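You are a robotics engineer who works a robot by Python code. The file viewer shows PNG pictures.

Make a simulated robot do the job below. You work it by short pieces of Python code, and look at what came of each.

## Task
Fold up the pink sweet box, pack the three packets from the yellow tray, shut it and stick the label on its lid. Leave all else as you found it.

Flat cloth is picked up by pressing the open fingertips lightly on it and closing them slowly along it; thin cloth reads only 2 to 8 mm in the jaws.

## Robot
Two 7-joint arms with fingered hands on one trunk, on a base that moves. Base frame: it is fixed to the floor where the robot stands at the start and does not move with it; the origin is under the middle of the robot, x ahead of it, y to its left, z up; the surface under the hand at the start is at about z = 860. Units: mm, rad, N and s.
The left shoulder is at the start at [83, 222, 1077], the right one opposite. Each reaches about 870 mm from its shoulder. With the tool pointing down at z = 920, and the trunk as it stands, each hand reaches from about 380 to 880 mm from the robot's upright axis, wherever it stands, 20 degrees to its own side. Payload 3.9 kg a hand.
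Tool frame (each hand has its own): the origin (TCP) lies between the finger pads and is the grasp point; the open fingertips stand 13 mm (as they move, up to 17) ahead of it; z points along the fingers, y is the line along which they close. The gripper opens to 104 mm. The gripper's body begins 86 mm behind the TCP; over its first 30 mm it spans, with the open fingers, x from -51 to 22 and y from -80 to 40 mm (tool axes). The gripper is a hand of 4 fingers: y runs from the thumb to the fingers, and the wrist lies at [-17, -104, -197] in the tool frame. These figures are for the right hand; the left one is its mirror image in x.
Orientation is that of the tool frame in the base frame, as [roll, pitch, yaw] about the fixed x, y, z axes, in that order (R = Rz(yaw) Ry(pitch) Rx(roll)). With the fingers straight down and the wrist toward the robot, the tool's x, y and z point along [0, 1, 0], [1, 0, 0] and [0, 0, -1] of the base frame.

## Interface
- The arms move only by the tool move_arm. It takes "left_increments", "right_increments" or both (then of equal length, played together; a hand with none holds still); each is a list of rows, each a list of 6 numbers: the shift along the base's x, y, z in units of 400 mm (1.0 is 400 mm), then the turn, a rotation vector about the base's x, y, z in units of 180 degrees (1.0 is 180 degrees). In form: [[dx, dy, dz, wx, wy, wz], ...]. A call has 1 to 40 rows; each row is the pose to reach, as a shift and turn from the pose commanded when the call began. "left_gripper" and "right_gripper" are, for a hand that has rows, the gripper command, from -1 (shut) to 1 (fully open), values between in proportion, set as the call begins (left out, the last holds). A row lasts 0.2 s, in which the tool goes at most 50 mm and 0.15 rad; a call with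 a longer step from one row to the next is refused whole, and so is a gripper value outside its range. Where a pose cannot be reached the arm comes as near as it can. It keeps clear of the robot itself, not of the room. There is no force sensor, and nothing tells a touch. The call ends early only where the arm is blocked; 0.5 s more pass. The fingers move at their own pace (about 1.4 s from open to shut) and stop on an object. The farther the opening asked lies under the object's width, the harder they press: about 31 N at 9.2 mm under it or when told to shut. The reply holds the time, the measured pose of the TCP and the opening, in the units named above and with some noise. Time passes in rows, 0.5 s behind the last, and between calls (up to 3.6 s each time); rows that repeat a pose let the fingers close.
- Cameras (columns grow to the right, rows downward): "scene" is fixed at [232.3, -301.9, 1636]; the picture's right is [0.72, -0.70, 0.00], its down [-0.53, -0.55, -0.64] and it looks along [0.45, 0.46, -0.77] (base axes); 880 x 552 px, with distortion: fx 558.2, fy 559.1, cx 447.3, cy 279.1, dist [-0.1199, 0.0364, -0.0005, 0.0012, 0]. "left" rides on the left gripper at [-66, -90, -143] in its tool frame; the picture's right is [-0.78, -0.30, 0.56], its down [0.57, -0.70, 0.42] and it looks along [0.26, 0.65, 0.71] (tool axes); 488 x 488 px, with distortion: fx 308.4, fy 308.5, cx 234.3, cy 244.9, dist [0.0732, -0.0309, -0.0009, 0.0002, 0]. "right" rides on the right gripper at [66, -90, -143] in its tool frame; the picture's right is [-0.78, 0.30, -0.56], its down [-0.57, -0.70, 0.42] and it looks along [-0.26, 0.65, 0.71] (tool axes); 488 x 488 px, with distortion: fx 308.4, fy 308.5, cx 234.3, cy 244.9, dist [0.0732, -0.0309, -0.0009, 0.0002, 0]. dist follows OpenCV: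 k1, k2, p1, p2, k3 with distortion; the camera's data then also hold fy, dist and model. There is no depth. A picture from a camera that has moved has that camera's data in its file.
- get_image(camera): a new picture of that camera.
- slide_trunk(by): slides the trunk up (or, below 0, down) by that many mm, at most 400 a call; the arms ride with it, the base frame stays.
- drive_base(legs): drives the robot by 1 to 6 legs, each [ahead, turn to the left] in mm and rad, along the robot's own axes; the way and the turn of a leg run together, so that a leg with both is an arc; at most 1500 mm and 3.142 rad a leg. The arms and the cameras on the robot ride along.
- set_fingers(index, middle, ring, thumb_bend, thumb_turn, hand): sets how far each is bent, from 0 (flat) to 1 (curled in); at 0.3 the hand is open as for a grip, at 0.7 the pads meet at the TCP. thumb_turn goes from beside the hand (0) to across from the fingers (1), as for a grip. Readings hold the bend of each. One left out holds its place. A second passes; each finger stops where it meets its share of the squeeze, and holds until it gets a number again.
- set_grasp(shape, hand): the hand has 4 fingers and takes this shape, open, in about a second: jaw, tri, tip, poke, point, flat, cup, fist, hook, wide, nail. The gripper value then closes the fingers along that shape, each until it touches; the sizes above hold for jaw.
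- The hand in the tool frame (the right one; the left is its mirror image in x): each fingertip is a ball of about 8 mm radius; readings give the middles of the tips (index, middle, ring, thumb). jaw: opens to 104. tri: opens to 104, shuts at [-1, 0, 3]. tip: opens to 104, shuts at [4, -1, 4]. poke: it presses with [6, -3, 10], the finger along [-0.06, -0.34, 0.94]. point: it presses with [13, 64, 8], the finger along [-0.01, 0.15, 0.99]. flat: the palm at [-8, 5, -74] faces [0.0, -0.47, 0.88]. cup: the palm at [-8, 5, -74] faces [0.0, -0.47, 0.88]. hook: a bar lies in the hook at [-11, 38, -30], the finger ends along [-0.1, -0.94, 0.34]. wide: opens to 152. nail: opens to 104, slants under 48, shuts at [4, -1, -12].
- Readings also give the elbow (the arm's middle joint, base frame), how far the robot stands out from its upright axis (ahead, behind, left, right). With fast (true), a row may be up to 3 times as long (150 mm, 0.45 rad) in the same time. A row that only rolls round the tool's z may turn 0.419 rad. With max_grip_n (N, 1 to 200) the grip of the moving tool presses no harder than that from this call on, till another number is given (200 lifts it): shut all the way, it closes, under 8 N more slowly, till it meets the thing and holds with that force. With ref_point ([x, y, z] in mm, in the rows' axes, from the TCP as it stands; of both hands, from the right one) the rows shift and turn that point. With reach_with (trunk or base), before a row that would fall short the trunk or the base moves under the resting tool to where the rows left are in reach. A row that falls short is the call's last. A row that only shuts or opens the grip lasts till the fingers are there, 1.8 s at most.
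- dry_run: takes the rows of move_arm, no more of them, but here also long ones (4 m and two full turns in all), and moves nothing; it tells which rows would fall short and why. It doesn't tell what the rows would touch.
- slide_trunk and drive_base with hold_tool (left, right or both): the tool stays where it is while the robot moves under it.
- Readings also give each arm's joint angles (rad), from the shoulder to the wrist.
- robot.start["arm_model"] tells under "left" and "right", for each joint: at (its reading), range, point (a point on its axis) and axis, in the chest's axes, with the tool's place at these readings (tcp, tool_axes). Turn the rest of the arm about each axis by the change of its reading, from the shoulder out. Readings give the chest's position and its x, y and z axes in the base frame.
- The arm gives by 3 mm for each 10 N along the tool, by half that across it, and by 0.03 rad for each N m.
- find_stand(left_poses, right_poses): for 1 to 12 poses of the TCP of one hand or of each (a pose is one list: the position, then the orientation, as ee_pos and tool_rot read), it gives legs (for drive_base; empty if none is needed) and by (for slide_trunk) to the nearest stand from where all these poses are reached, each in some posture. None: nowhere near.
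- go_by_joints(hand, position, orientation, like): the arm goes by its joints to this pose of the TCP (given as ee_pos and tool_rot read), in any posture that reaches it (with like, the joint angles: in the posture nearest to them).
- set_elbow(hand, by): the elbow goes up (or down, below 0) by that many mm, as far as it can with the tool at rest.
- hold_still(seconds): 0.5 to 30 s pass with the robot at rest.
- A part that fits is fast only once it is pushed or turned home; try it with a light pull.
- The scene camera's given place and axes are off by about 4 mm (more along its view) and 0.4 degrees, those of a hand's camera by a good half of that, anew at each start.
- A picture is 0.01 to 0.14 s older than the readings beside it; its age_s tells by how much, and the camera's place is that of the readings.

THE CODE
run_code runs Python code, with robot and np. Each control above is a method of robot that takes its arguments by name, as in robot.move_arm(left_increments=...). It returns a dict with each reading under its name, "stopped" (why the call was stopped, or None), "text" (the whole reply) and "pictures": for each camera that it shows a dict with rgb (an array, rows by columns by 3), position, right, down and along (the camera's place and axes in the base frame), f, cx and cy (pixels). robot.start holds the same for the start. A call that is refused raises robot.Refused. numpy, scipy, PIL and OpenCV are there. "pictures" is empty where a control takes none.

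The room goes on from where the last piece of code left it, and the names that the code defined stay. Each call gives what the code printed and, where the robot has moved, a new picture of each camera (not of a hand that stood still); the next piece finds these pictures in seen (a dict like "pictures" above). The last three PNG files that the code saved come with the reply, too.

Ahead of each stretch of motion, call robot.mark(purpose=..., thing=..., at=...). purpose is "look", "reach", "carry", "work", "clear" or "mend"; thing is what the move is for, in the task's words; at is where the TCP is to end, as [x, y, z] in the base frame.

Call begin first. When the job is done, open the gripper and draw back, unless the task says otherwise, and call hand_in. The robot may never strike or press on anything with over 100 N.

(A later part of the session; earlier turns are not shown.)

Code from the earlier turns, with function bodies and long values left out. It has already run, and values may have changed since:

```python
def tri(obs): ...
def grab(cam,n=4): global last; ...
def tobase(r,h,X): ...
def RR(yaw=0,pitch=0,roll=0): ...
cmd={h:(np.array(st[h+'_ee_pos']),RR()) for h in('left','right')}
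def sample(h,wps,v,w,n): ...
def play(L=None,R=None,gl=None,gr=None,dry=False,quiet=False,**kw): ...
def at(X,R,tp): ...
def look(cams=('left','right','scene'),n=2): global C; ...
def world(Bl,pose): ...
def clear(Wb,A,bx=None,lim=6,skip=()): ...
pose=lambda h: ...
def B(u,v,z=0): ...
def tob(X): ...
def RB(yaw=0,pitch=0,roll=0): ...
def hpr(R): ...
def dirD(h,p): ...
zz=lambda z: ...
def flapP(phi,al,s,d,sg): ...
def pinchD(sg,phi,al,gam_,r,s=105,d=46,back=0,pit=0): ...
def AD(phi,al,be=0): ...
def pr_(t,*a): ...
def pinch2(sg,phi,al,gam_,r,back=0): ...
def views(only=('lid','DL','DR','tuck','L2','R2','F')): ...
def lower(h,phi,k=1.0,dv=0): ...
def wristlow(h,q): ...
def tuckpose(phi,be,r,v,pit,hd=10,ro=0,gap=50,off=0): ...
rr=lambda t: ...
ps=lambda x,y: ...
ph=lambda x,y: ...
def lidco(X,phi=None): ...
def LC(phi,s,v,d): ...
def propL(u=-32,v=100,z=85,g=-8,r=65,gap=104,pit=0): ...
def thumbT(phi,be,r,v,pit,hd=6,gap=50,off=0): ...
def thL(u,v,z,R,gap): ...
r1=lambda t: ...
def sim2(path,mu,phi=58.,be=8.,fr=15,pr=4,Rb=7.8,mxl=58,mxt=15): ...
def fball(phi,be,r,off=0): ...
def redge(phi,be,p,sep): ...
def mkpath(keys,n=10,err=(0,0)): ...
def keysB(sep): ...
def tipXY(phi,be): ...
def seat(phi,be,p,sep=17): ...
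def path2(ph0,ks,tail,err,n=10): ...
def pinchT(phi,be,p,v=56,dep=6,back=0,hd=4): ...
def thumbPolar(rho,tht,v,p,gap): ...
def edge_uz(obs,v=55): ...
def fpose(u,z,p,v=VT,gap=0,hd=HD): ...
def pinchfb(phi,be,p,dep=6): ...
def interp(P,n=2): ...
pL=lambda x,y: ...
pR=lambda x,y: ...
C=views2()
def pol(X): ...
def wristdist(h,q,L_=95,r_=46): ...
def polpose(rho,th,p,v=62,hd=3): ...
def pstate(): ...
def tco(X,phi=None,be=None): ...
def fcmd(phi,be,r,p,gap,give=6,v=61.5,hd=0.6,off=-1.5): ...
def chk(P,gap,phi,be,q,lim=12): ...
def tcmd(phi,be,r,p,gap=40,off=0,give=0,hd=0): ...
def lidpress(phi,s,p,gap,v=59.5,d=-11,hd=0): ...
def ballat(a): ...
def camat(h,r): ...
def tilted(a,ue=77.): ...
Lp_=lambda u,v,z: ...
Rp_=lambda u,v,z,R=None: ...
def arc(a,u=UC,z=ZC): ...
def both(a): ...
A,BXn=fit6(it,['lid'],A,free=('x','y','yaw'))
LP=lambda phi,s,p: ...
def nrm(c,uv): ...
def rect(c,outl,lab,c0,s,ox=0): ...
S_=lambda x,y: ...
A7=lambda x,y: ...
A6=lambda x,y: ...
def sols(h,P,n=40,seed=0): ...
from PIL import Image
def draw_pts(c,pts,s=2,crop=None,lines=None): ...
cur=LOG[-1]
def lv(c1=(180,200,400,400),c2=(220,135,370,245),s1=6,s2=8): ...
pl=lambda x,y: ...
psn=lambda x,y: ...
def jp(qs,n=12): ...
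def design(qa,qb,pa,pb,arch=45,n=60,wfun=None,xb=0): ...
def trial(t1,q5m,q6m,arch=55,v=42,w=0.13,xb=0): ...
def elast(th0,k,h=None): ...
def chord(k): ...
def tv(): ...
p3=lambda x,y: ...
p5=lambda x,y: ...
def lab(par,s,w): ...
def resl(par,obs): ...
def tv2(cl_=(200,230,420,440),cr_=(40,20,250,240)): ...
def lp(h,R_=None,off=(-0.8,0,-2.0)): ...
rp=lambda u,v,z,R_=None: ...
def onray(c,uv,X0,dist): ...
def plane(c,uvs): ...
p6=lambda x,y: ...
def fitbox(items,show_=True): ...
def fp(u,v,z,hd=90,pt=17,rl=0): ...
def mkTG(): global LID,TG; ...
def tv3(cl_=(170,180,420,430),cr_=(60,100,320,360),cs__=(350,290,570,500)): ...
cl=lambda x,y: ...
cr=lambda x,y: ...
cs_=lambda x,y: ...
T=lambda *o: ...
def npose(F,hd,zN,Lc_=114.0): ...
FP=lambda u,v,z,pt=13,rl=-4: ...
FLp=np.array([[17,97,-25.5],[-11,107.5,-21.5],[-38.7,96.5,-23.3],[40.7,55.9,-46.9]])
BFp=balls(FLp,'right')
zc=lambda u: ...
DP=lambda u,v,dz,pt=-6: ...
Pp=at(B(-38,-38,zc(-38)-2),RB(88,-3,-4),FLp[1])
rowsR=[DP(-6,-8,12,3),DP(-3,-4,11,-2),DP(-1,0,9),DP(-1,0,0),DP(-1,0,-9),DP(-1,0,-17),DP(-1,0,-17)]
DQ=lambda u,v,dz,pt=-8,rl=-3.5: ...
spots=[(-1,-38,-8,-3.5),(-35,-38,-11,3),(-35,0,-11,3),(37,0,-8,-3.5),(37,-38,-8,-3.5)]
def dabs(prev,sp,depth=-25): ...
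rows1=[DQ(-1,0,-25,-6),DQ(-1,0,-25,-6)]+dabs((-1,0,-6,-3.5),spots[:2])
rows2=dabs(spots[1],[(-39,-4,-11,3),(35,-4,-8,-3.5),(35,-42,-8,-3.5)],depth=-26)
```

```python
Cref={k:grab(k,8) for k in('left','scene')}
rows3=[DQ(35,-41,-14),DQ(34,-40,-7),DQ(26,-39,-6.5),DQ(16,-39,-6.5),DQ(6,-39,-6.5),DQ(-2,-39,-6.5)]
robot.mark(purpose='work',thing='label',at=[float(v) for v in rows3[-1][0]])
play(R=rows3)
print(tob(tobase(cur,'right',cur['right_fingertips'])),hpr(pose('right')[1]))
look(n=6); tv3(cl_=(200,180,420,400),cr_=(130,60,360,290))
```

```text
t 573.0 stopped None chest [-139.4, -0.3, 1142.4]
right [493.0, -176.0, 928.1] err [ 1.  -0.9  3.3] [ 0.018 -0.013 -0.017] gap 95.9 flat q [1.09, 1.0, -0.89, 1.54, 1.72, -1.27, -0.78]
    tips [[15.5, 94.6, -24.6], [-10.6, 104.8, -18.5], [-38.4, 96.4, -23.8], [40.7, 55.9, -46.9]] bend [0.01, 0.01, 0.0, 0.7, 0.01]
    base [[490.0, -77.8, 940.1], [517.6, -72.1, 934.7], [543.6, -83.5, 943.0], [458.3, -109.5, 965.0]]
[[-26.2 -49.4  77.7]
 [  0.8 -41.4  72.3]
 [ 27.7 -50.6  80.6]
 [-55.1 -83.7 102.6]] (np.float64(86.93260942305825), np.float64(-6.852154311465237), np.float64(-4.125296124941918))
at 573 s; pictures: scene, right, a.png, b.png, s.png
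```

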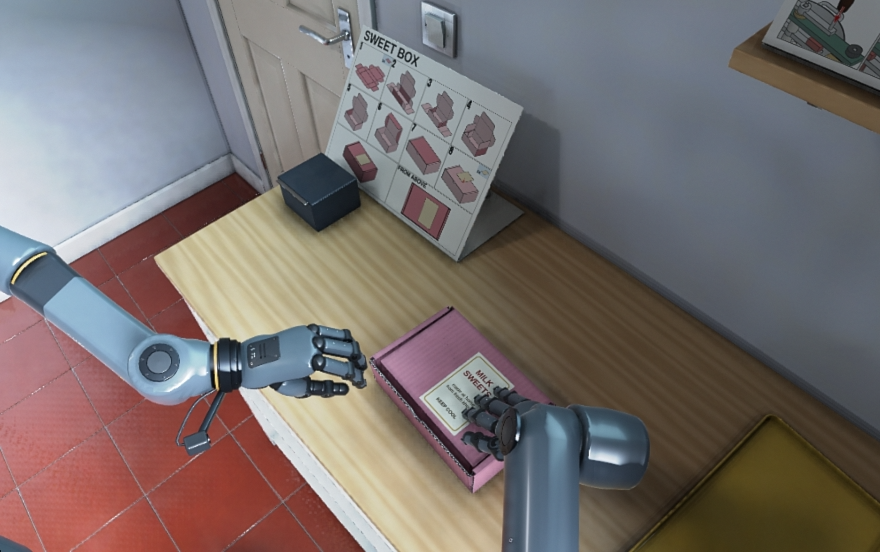

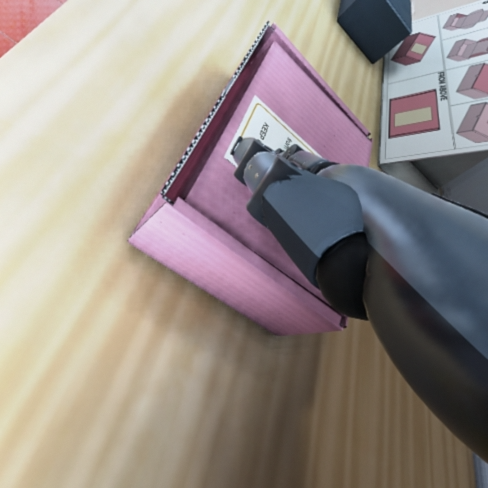

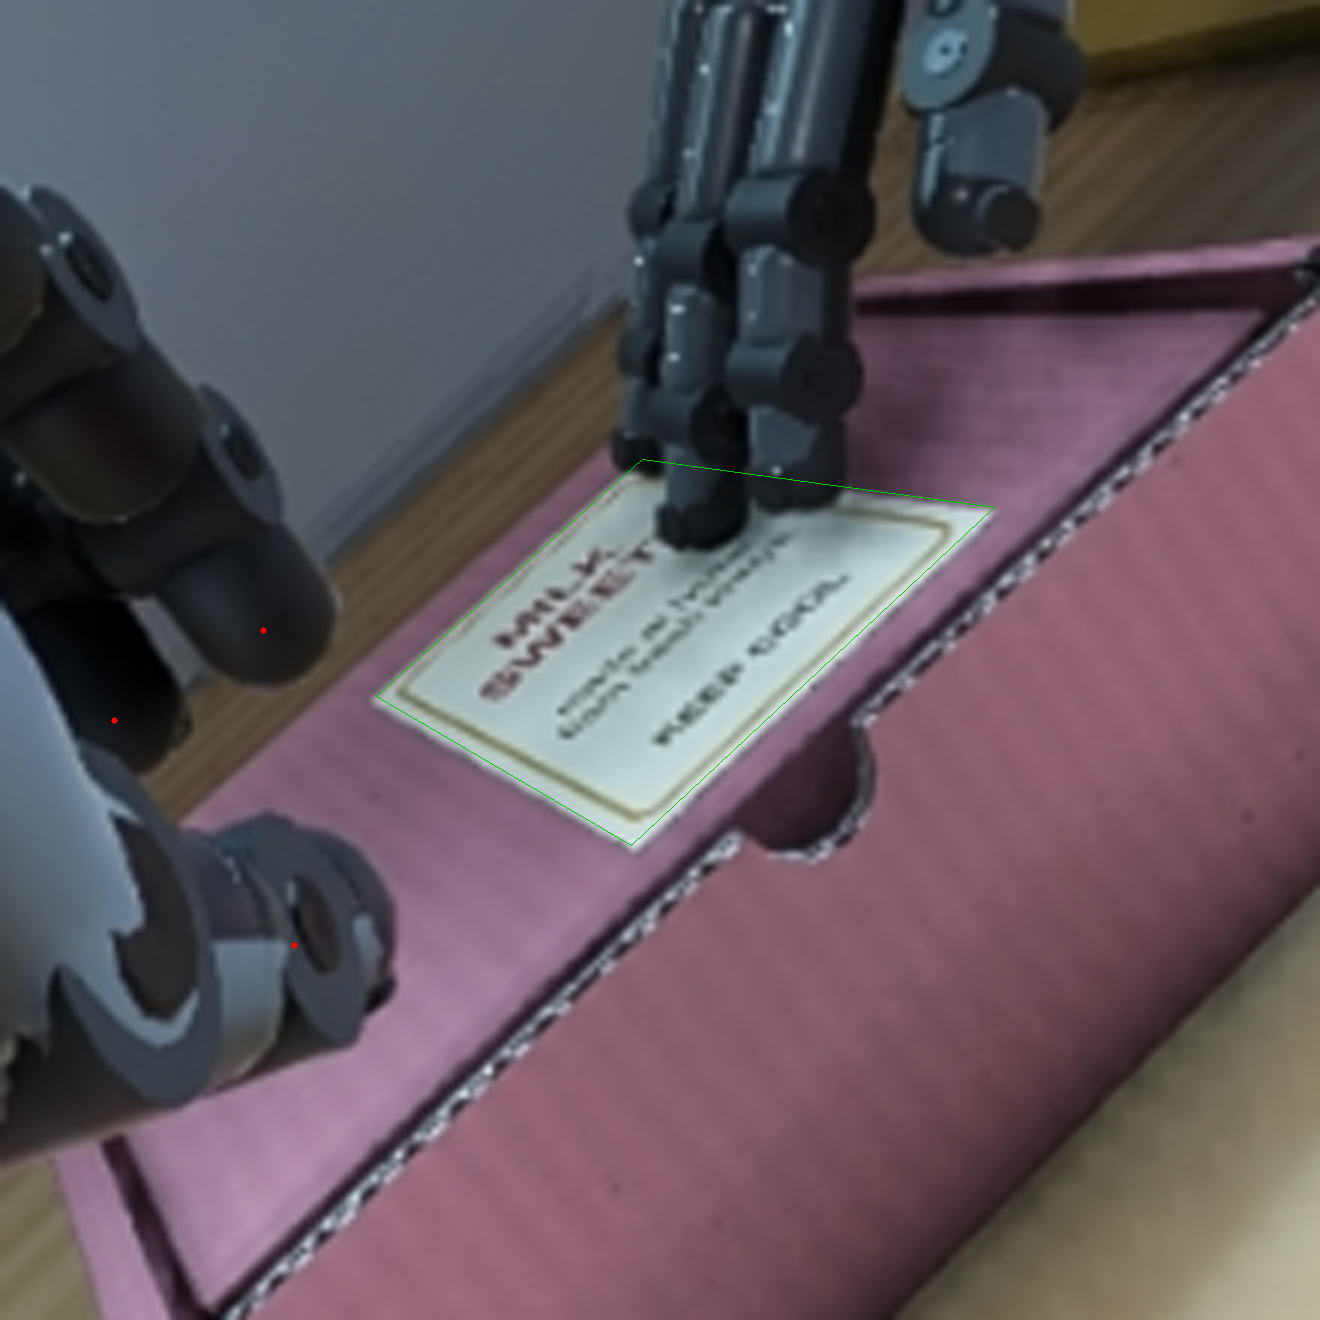

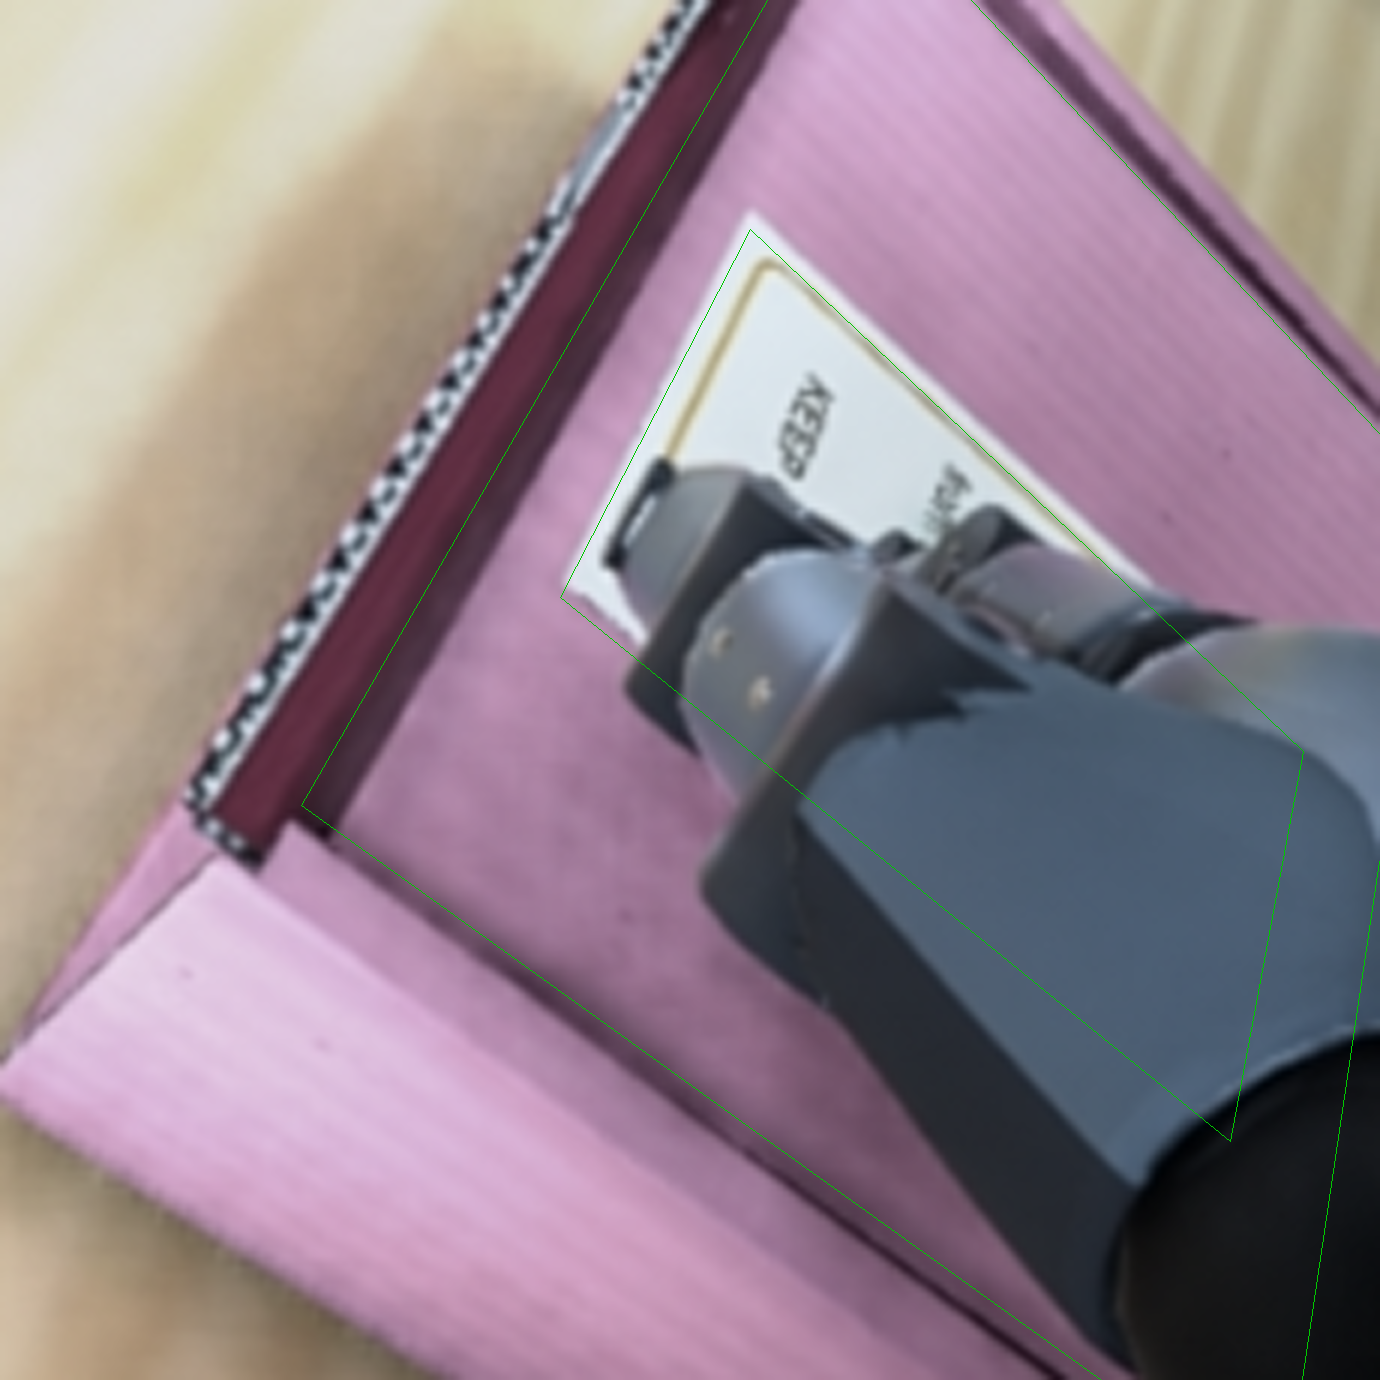

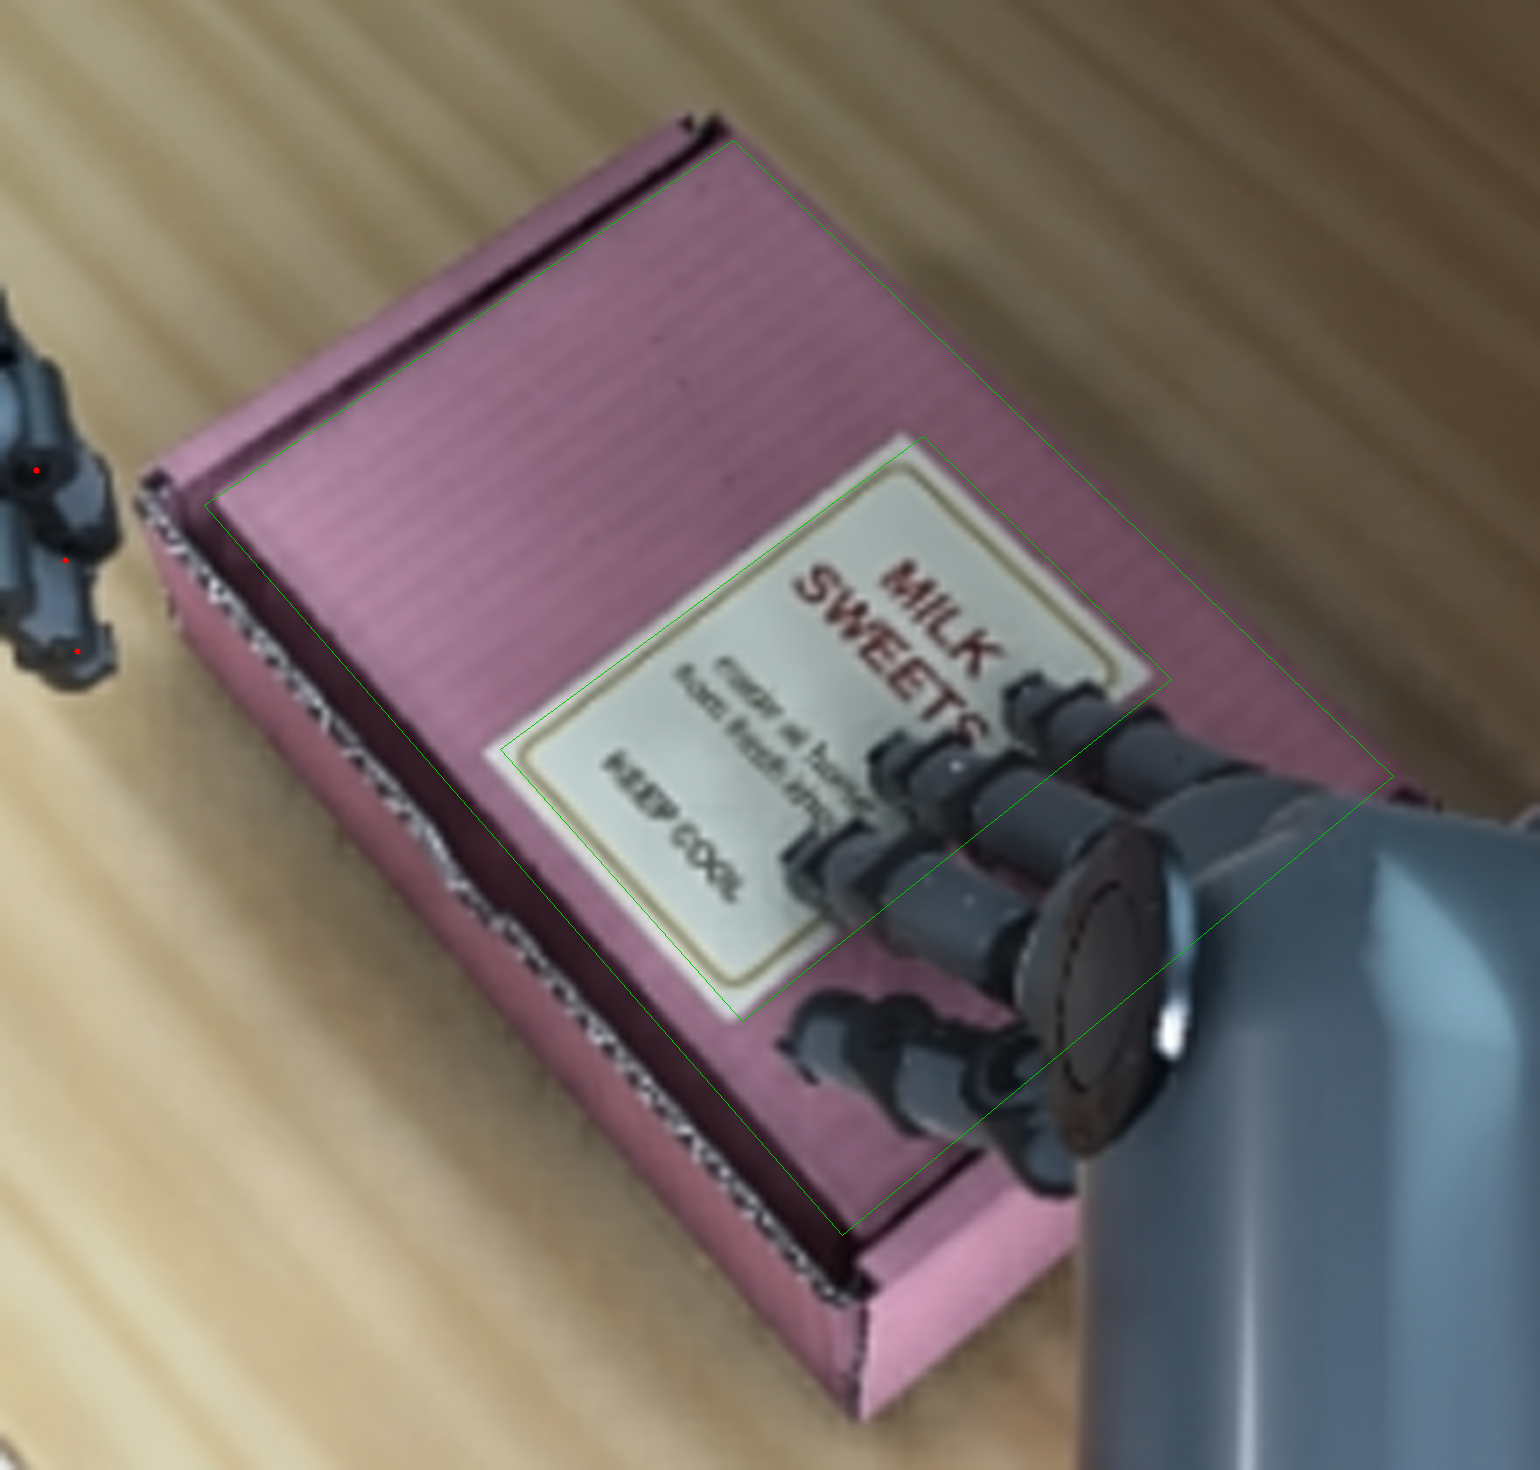

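```python
wr=[DQ(-2,-40,22),fp(-25,-130,175,75,0,0),fp(-50,-190,215,62,5,0)]
wl=[(np.array([395,120,1045.]),RR(-28,28)),(np.array([400,190,1065.]),RR(-25,18))]
n=8; rowsR=sample('right',wr,40,.12,n); rowsR=[DQ(-2,-40,10)]+rowsR; rowsL=sample('left',wl,40,.12,n)
prev=cmd['right']
for P_ in rowsR: print(P_[0].round(),clear(world(BFp,P_),A,lim=10),round(np.linalg.norm(P_[0]-prev[0]),1)); prev=P_
ok=play(L=rowsL,R=rowsR,dry=True); assert ok
robot.mark(purpose='clear',thing='pink sweet box',at=[float(v) for v in rowsR[-1][0]])
play(L=rowsL,R=rowsR,gl=104)
look(n=8)
Image.fromarray(draw_pts(C['scene'],[],s=7,crop=(350,290,570,500))).save('s.png')
Image.fromarray(draw_pts(C['right'],[],s=3)).save('b.png')
Image.fromarray(draw_pts(C['left'],[],s=3)).save('a.png')
```

```text
[ 492. -176.  941.] {'lid': ('middleT', 8.1)} 16.5
[ 492. -176.  953.] {} 11.6
[ 479. -195.  969.] {} 27.9
[ 466. -214.  985.] {} 28.1
[ 453. -233. 1001.] {} 28.1
[ 440. -252. 1017.] {} 28.1
[ 423. -268. 1028.] {} 25.3
[ 406. -283. 1039.] {} 25.1
[ 389. -298. 1049.] {} 25.1
every row is in reach
t 576.0 stopped None chest [-139.6, -1.0, 1139.7]
left [399.2, 187.4, 1065.8] err [-0.8 -2.6  0.8] [ 0.     0.001 -0.   ] gap 102.6 jaw q [1.7, 1.85, -1.67, 2.46, 1.04, -0.56, 0.92]
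    tips [[-11.8, 55.7, 4.3], [10.8, 58.6, 4.2], [35.4, 59.4, 1.7], [0.6, -60.1, 0.4]] bend [0.33, 0.3, 0.3, 0.3, 0.98]
    base [[443.4, 153.7, 1078.9], [455.5, 173.1, 1079.9], [465.8, 195.4, 1082.5], [347.8, 212.1, 1046.9]]
right [390.6, -298.3, 1051.9] err [ 1.3 -0.8  2.5] [-0.001  0.002 -0.002] gap 95.9 flat q [0.78, 1.75, -0.55, 1.95, 2.22, -1.05, -0.56]
    tips [[15.5, 94.6, -24.6], [-10.6, 104.8, -19.4], [-39.3, 96.5, -23.9], [40.7, 55.9, -46.9]] bend [0.01, 0.0, 0.0, 0.7, 0.01]
    base [[427.7, -212.5, 1084.5], [455.4, -217.8, 1080.2], [474.8, -240.7, 1083.9], [384.6, -232.8, 1103.4]]
at 576 s; pictures: scene, right, left, s.png, b.png, a.png
```

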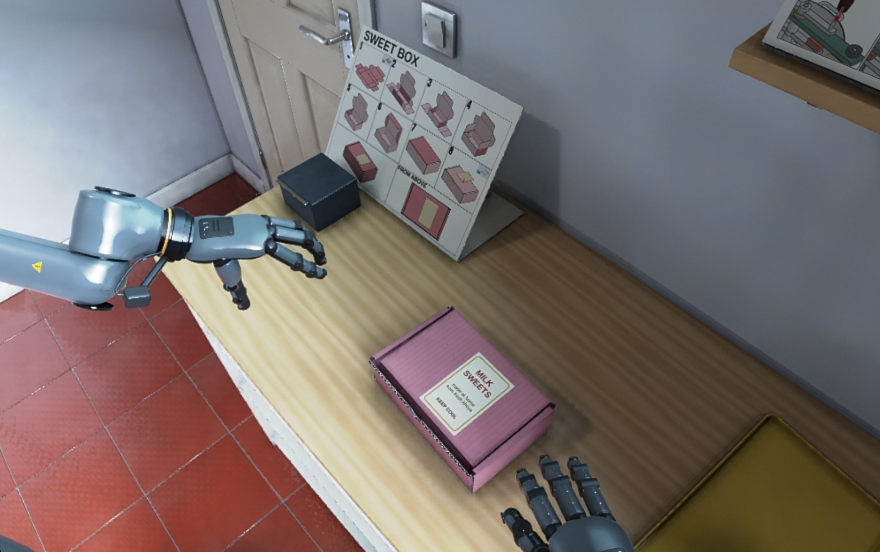

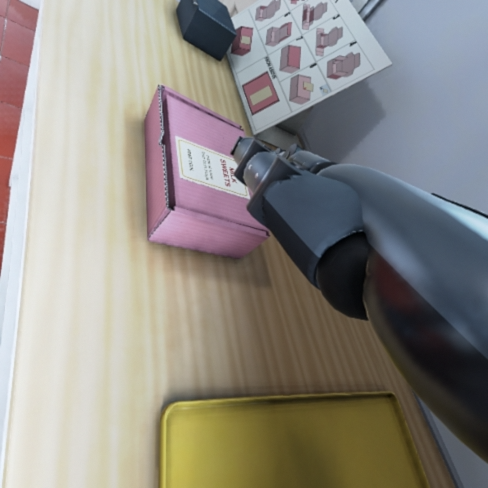

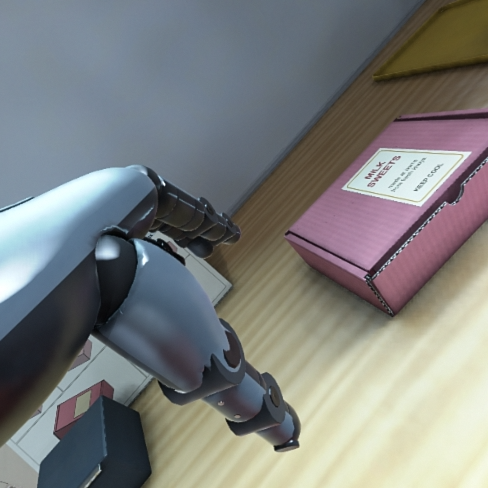

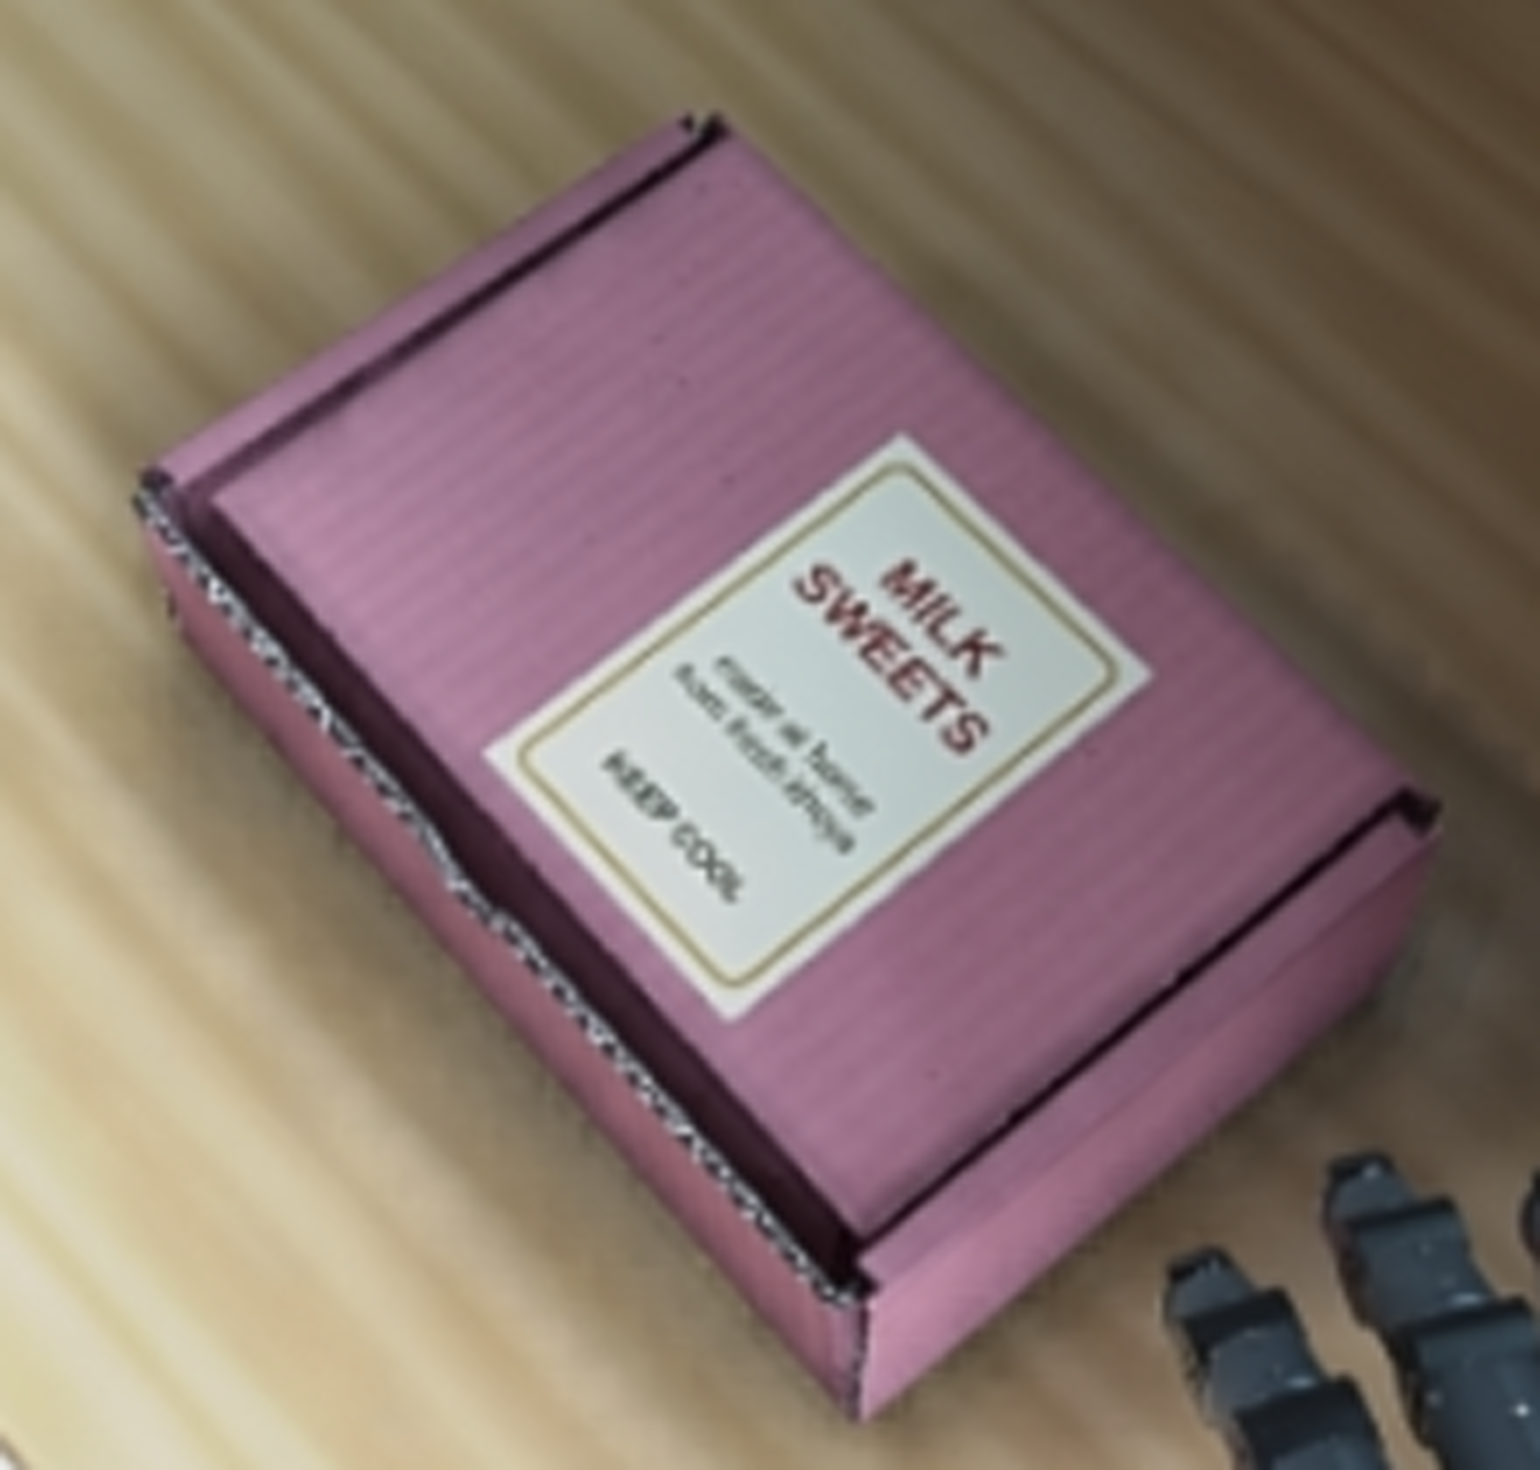

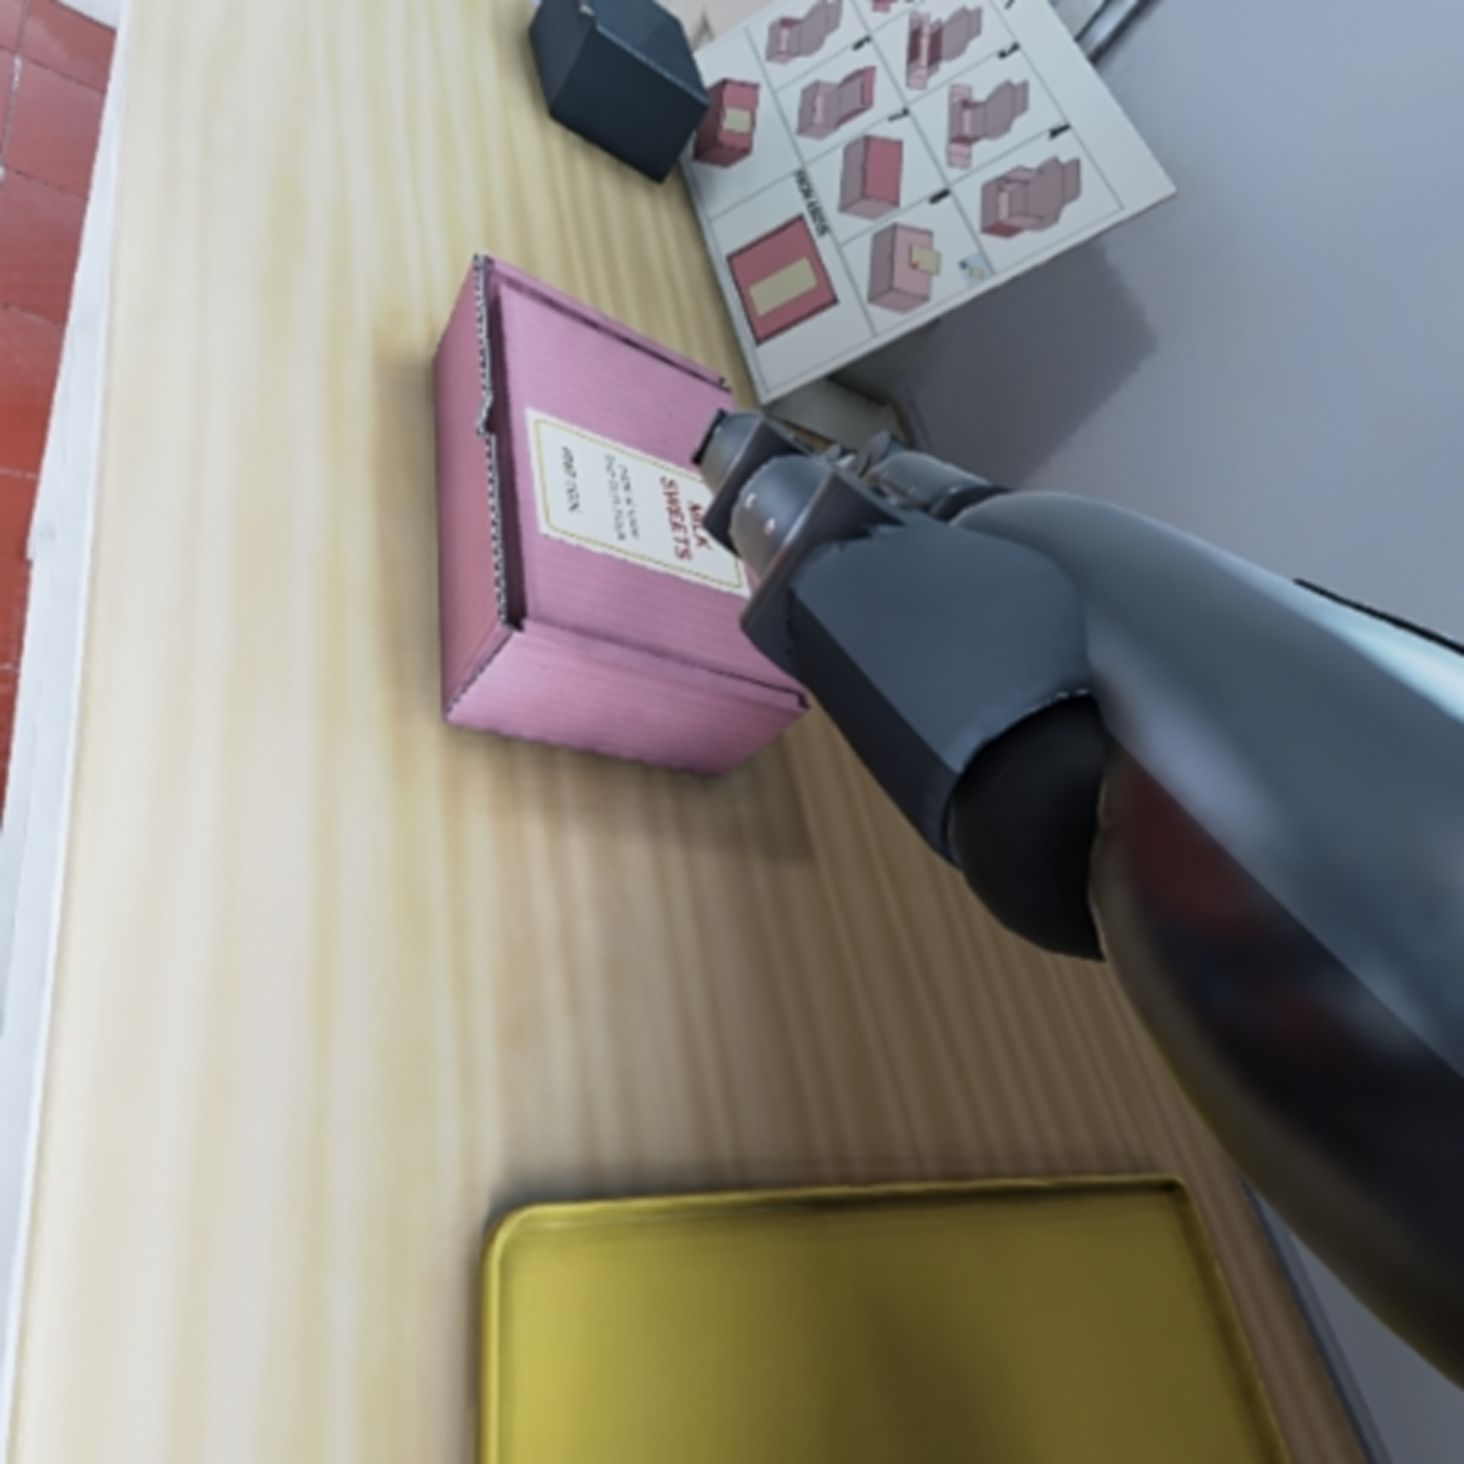

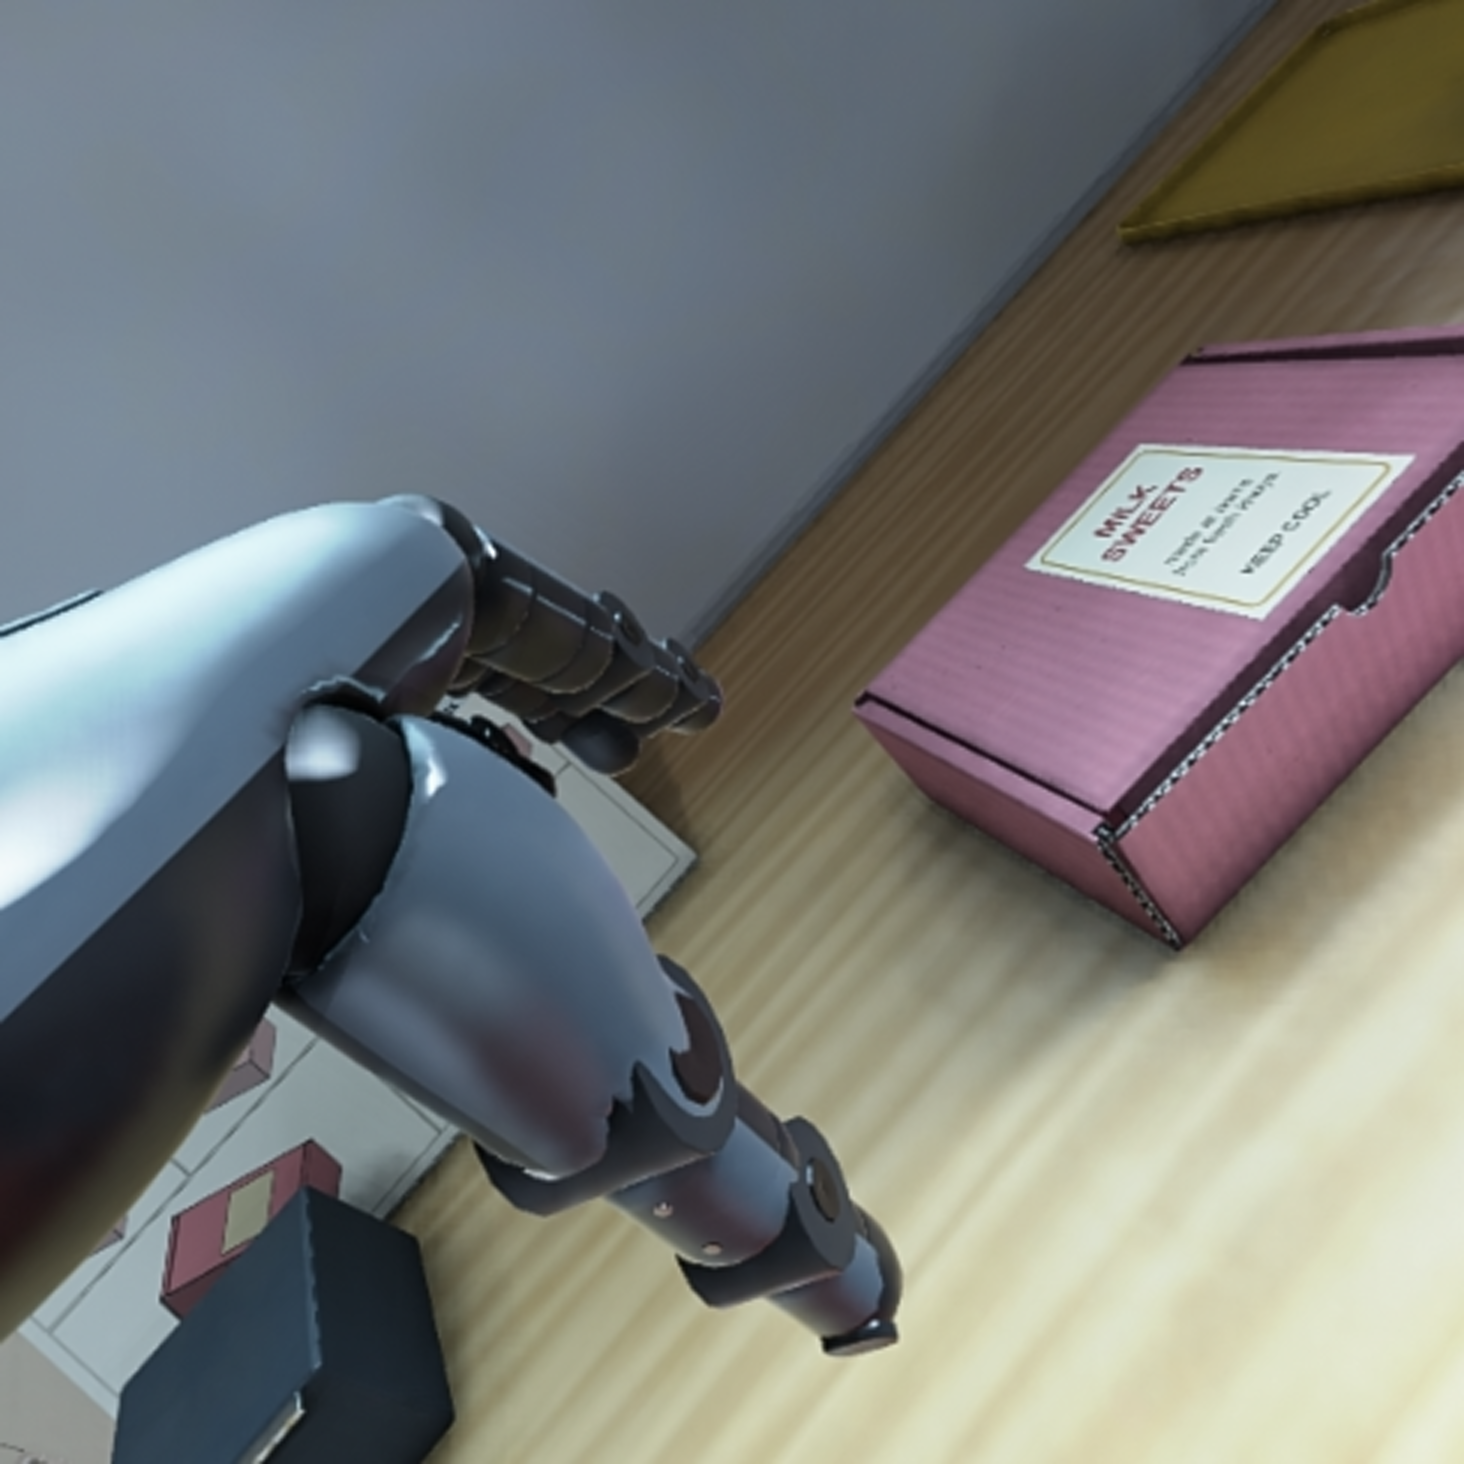

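```python
cs_=lambda x,y:((x+.5)/7-.5+350,(y+.5)/7-.5+290)
Lq=[tri([(C['scene'],cs_(*a)),(C['left'],p3(*b))]) for a,b in[((902,431),(1025,567)),((1156,676),(1139,444)),((731,1025),(1416,455)),((481,752),(1264,620))]]
Q=tob(np.array([x for x,e in Lq])); print(Q,[e for x,e in Lq]); 
ld=[tri([(C['scene'],cs_(*a)),(C['left'],p3(*b))])[0] for a,b in[((722,140),(868,696)),((1403,786),(1184,364)),((213,498),(1111,811))]]; Ld=tob(np.array(ld)); print('lid corners',Ld)
vc=(Ld[0,1]+Ld[1,1])/2; c=Q.mean(0); print('centre',c.round(1),'rel. lid centre line',round(c[1]-vc,1),'skew',np.degrees(np.arctan2(*((Q[0]+Q[1]-Q[2]-Q[3])[[1,0]]))).round(1),'lid yaw',np.degrees(np.arctan2(-(Ld[0]-Ld[1])[0],(Ld[0]-Ld[1])[1])).round(1))
s0=robot.start['pictures']['scene']['rgb']; Image.fromarray(np.vstack([s0,C['scene']['rgb']])).save('s.png')
```

```text
[[ 54.   21.1  68.5]
 [ 56.1 -55.2  67.5]
 [-58.5 -57.   64.1]
 [-60.4  19.9  64.8]] [[0.8, 0.8], [0.2, 0.2], [0.2, 0.2], [0.4, 0.4]]
lid corners [[  75.6  106.5   66.2]
 [  76.  -105.9   67.3]
 [ -67.6  103.7   63.5]]
centre [ -2.2 -17.8  66.2] rel. lid centre line -18.1 skew 0.8 lid yaw 0.1
at 576 s; pictures: s.png
```

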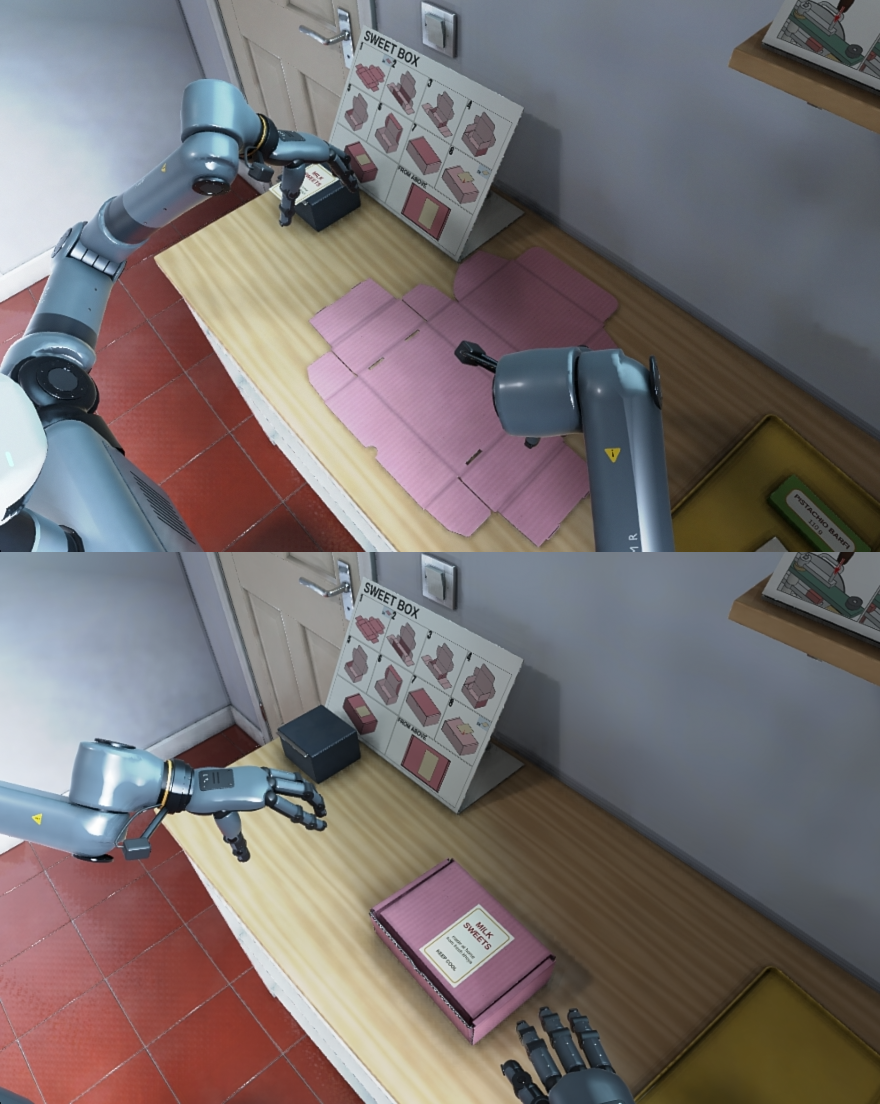

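Request:
hand_in()

```text
Handed in.
```

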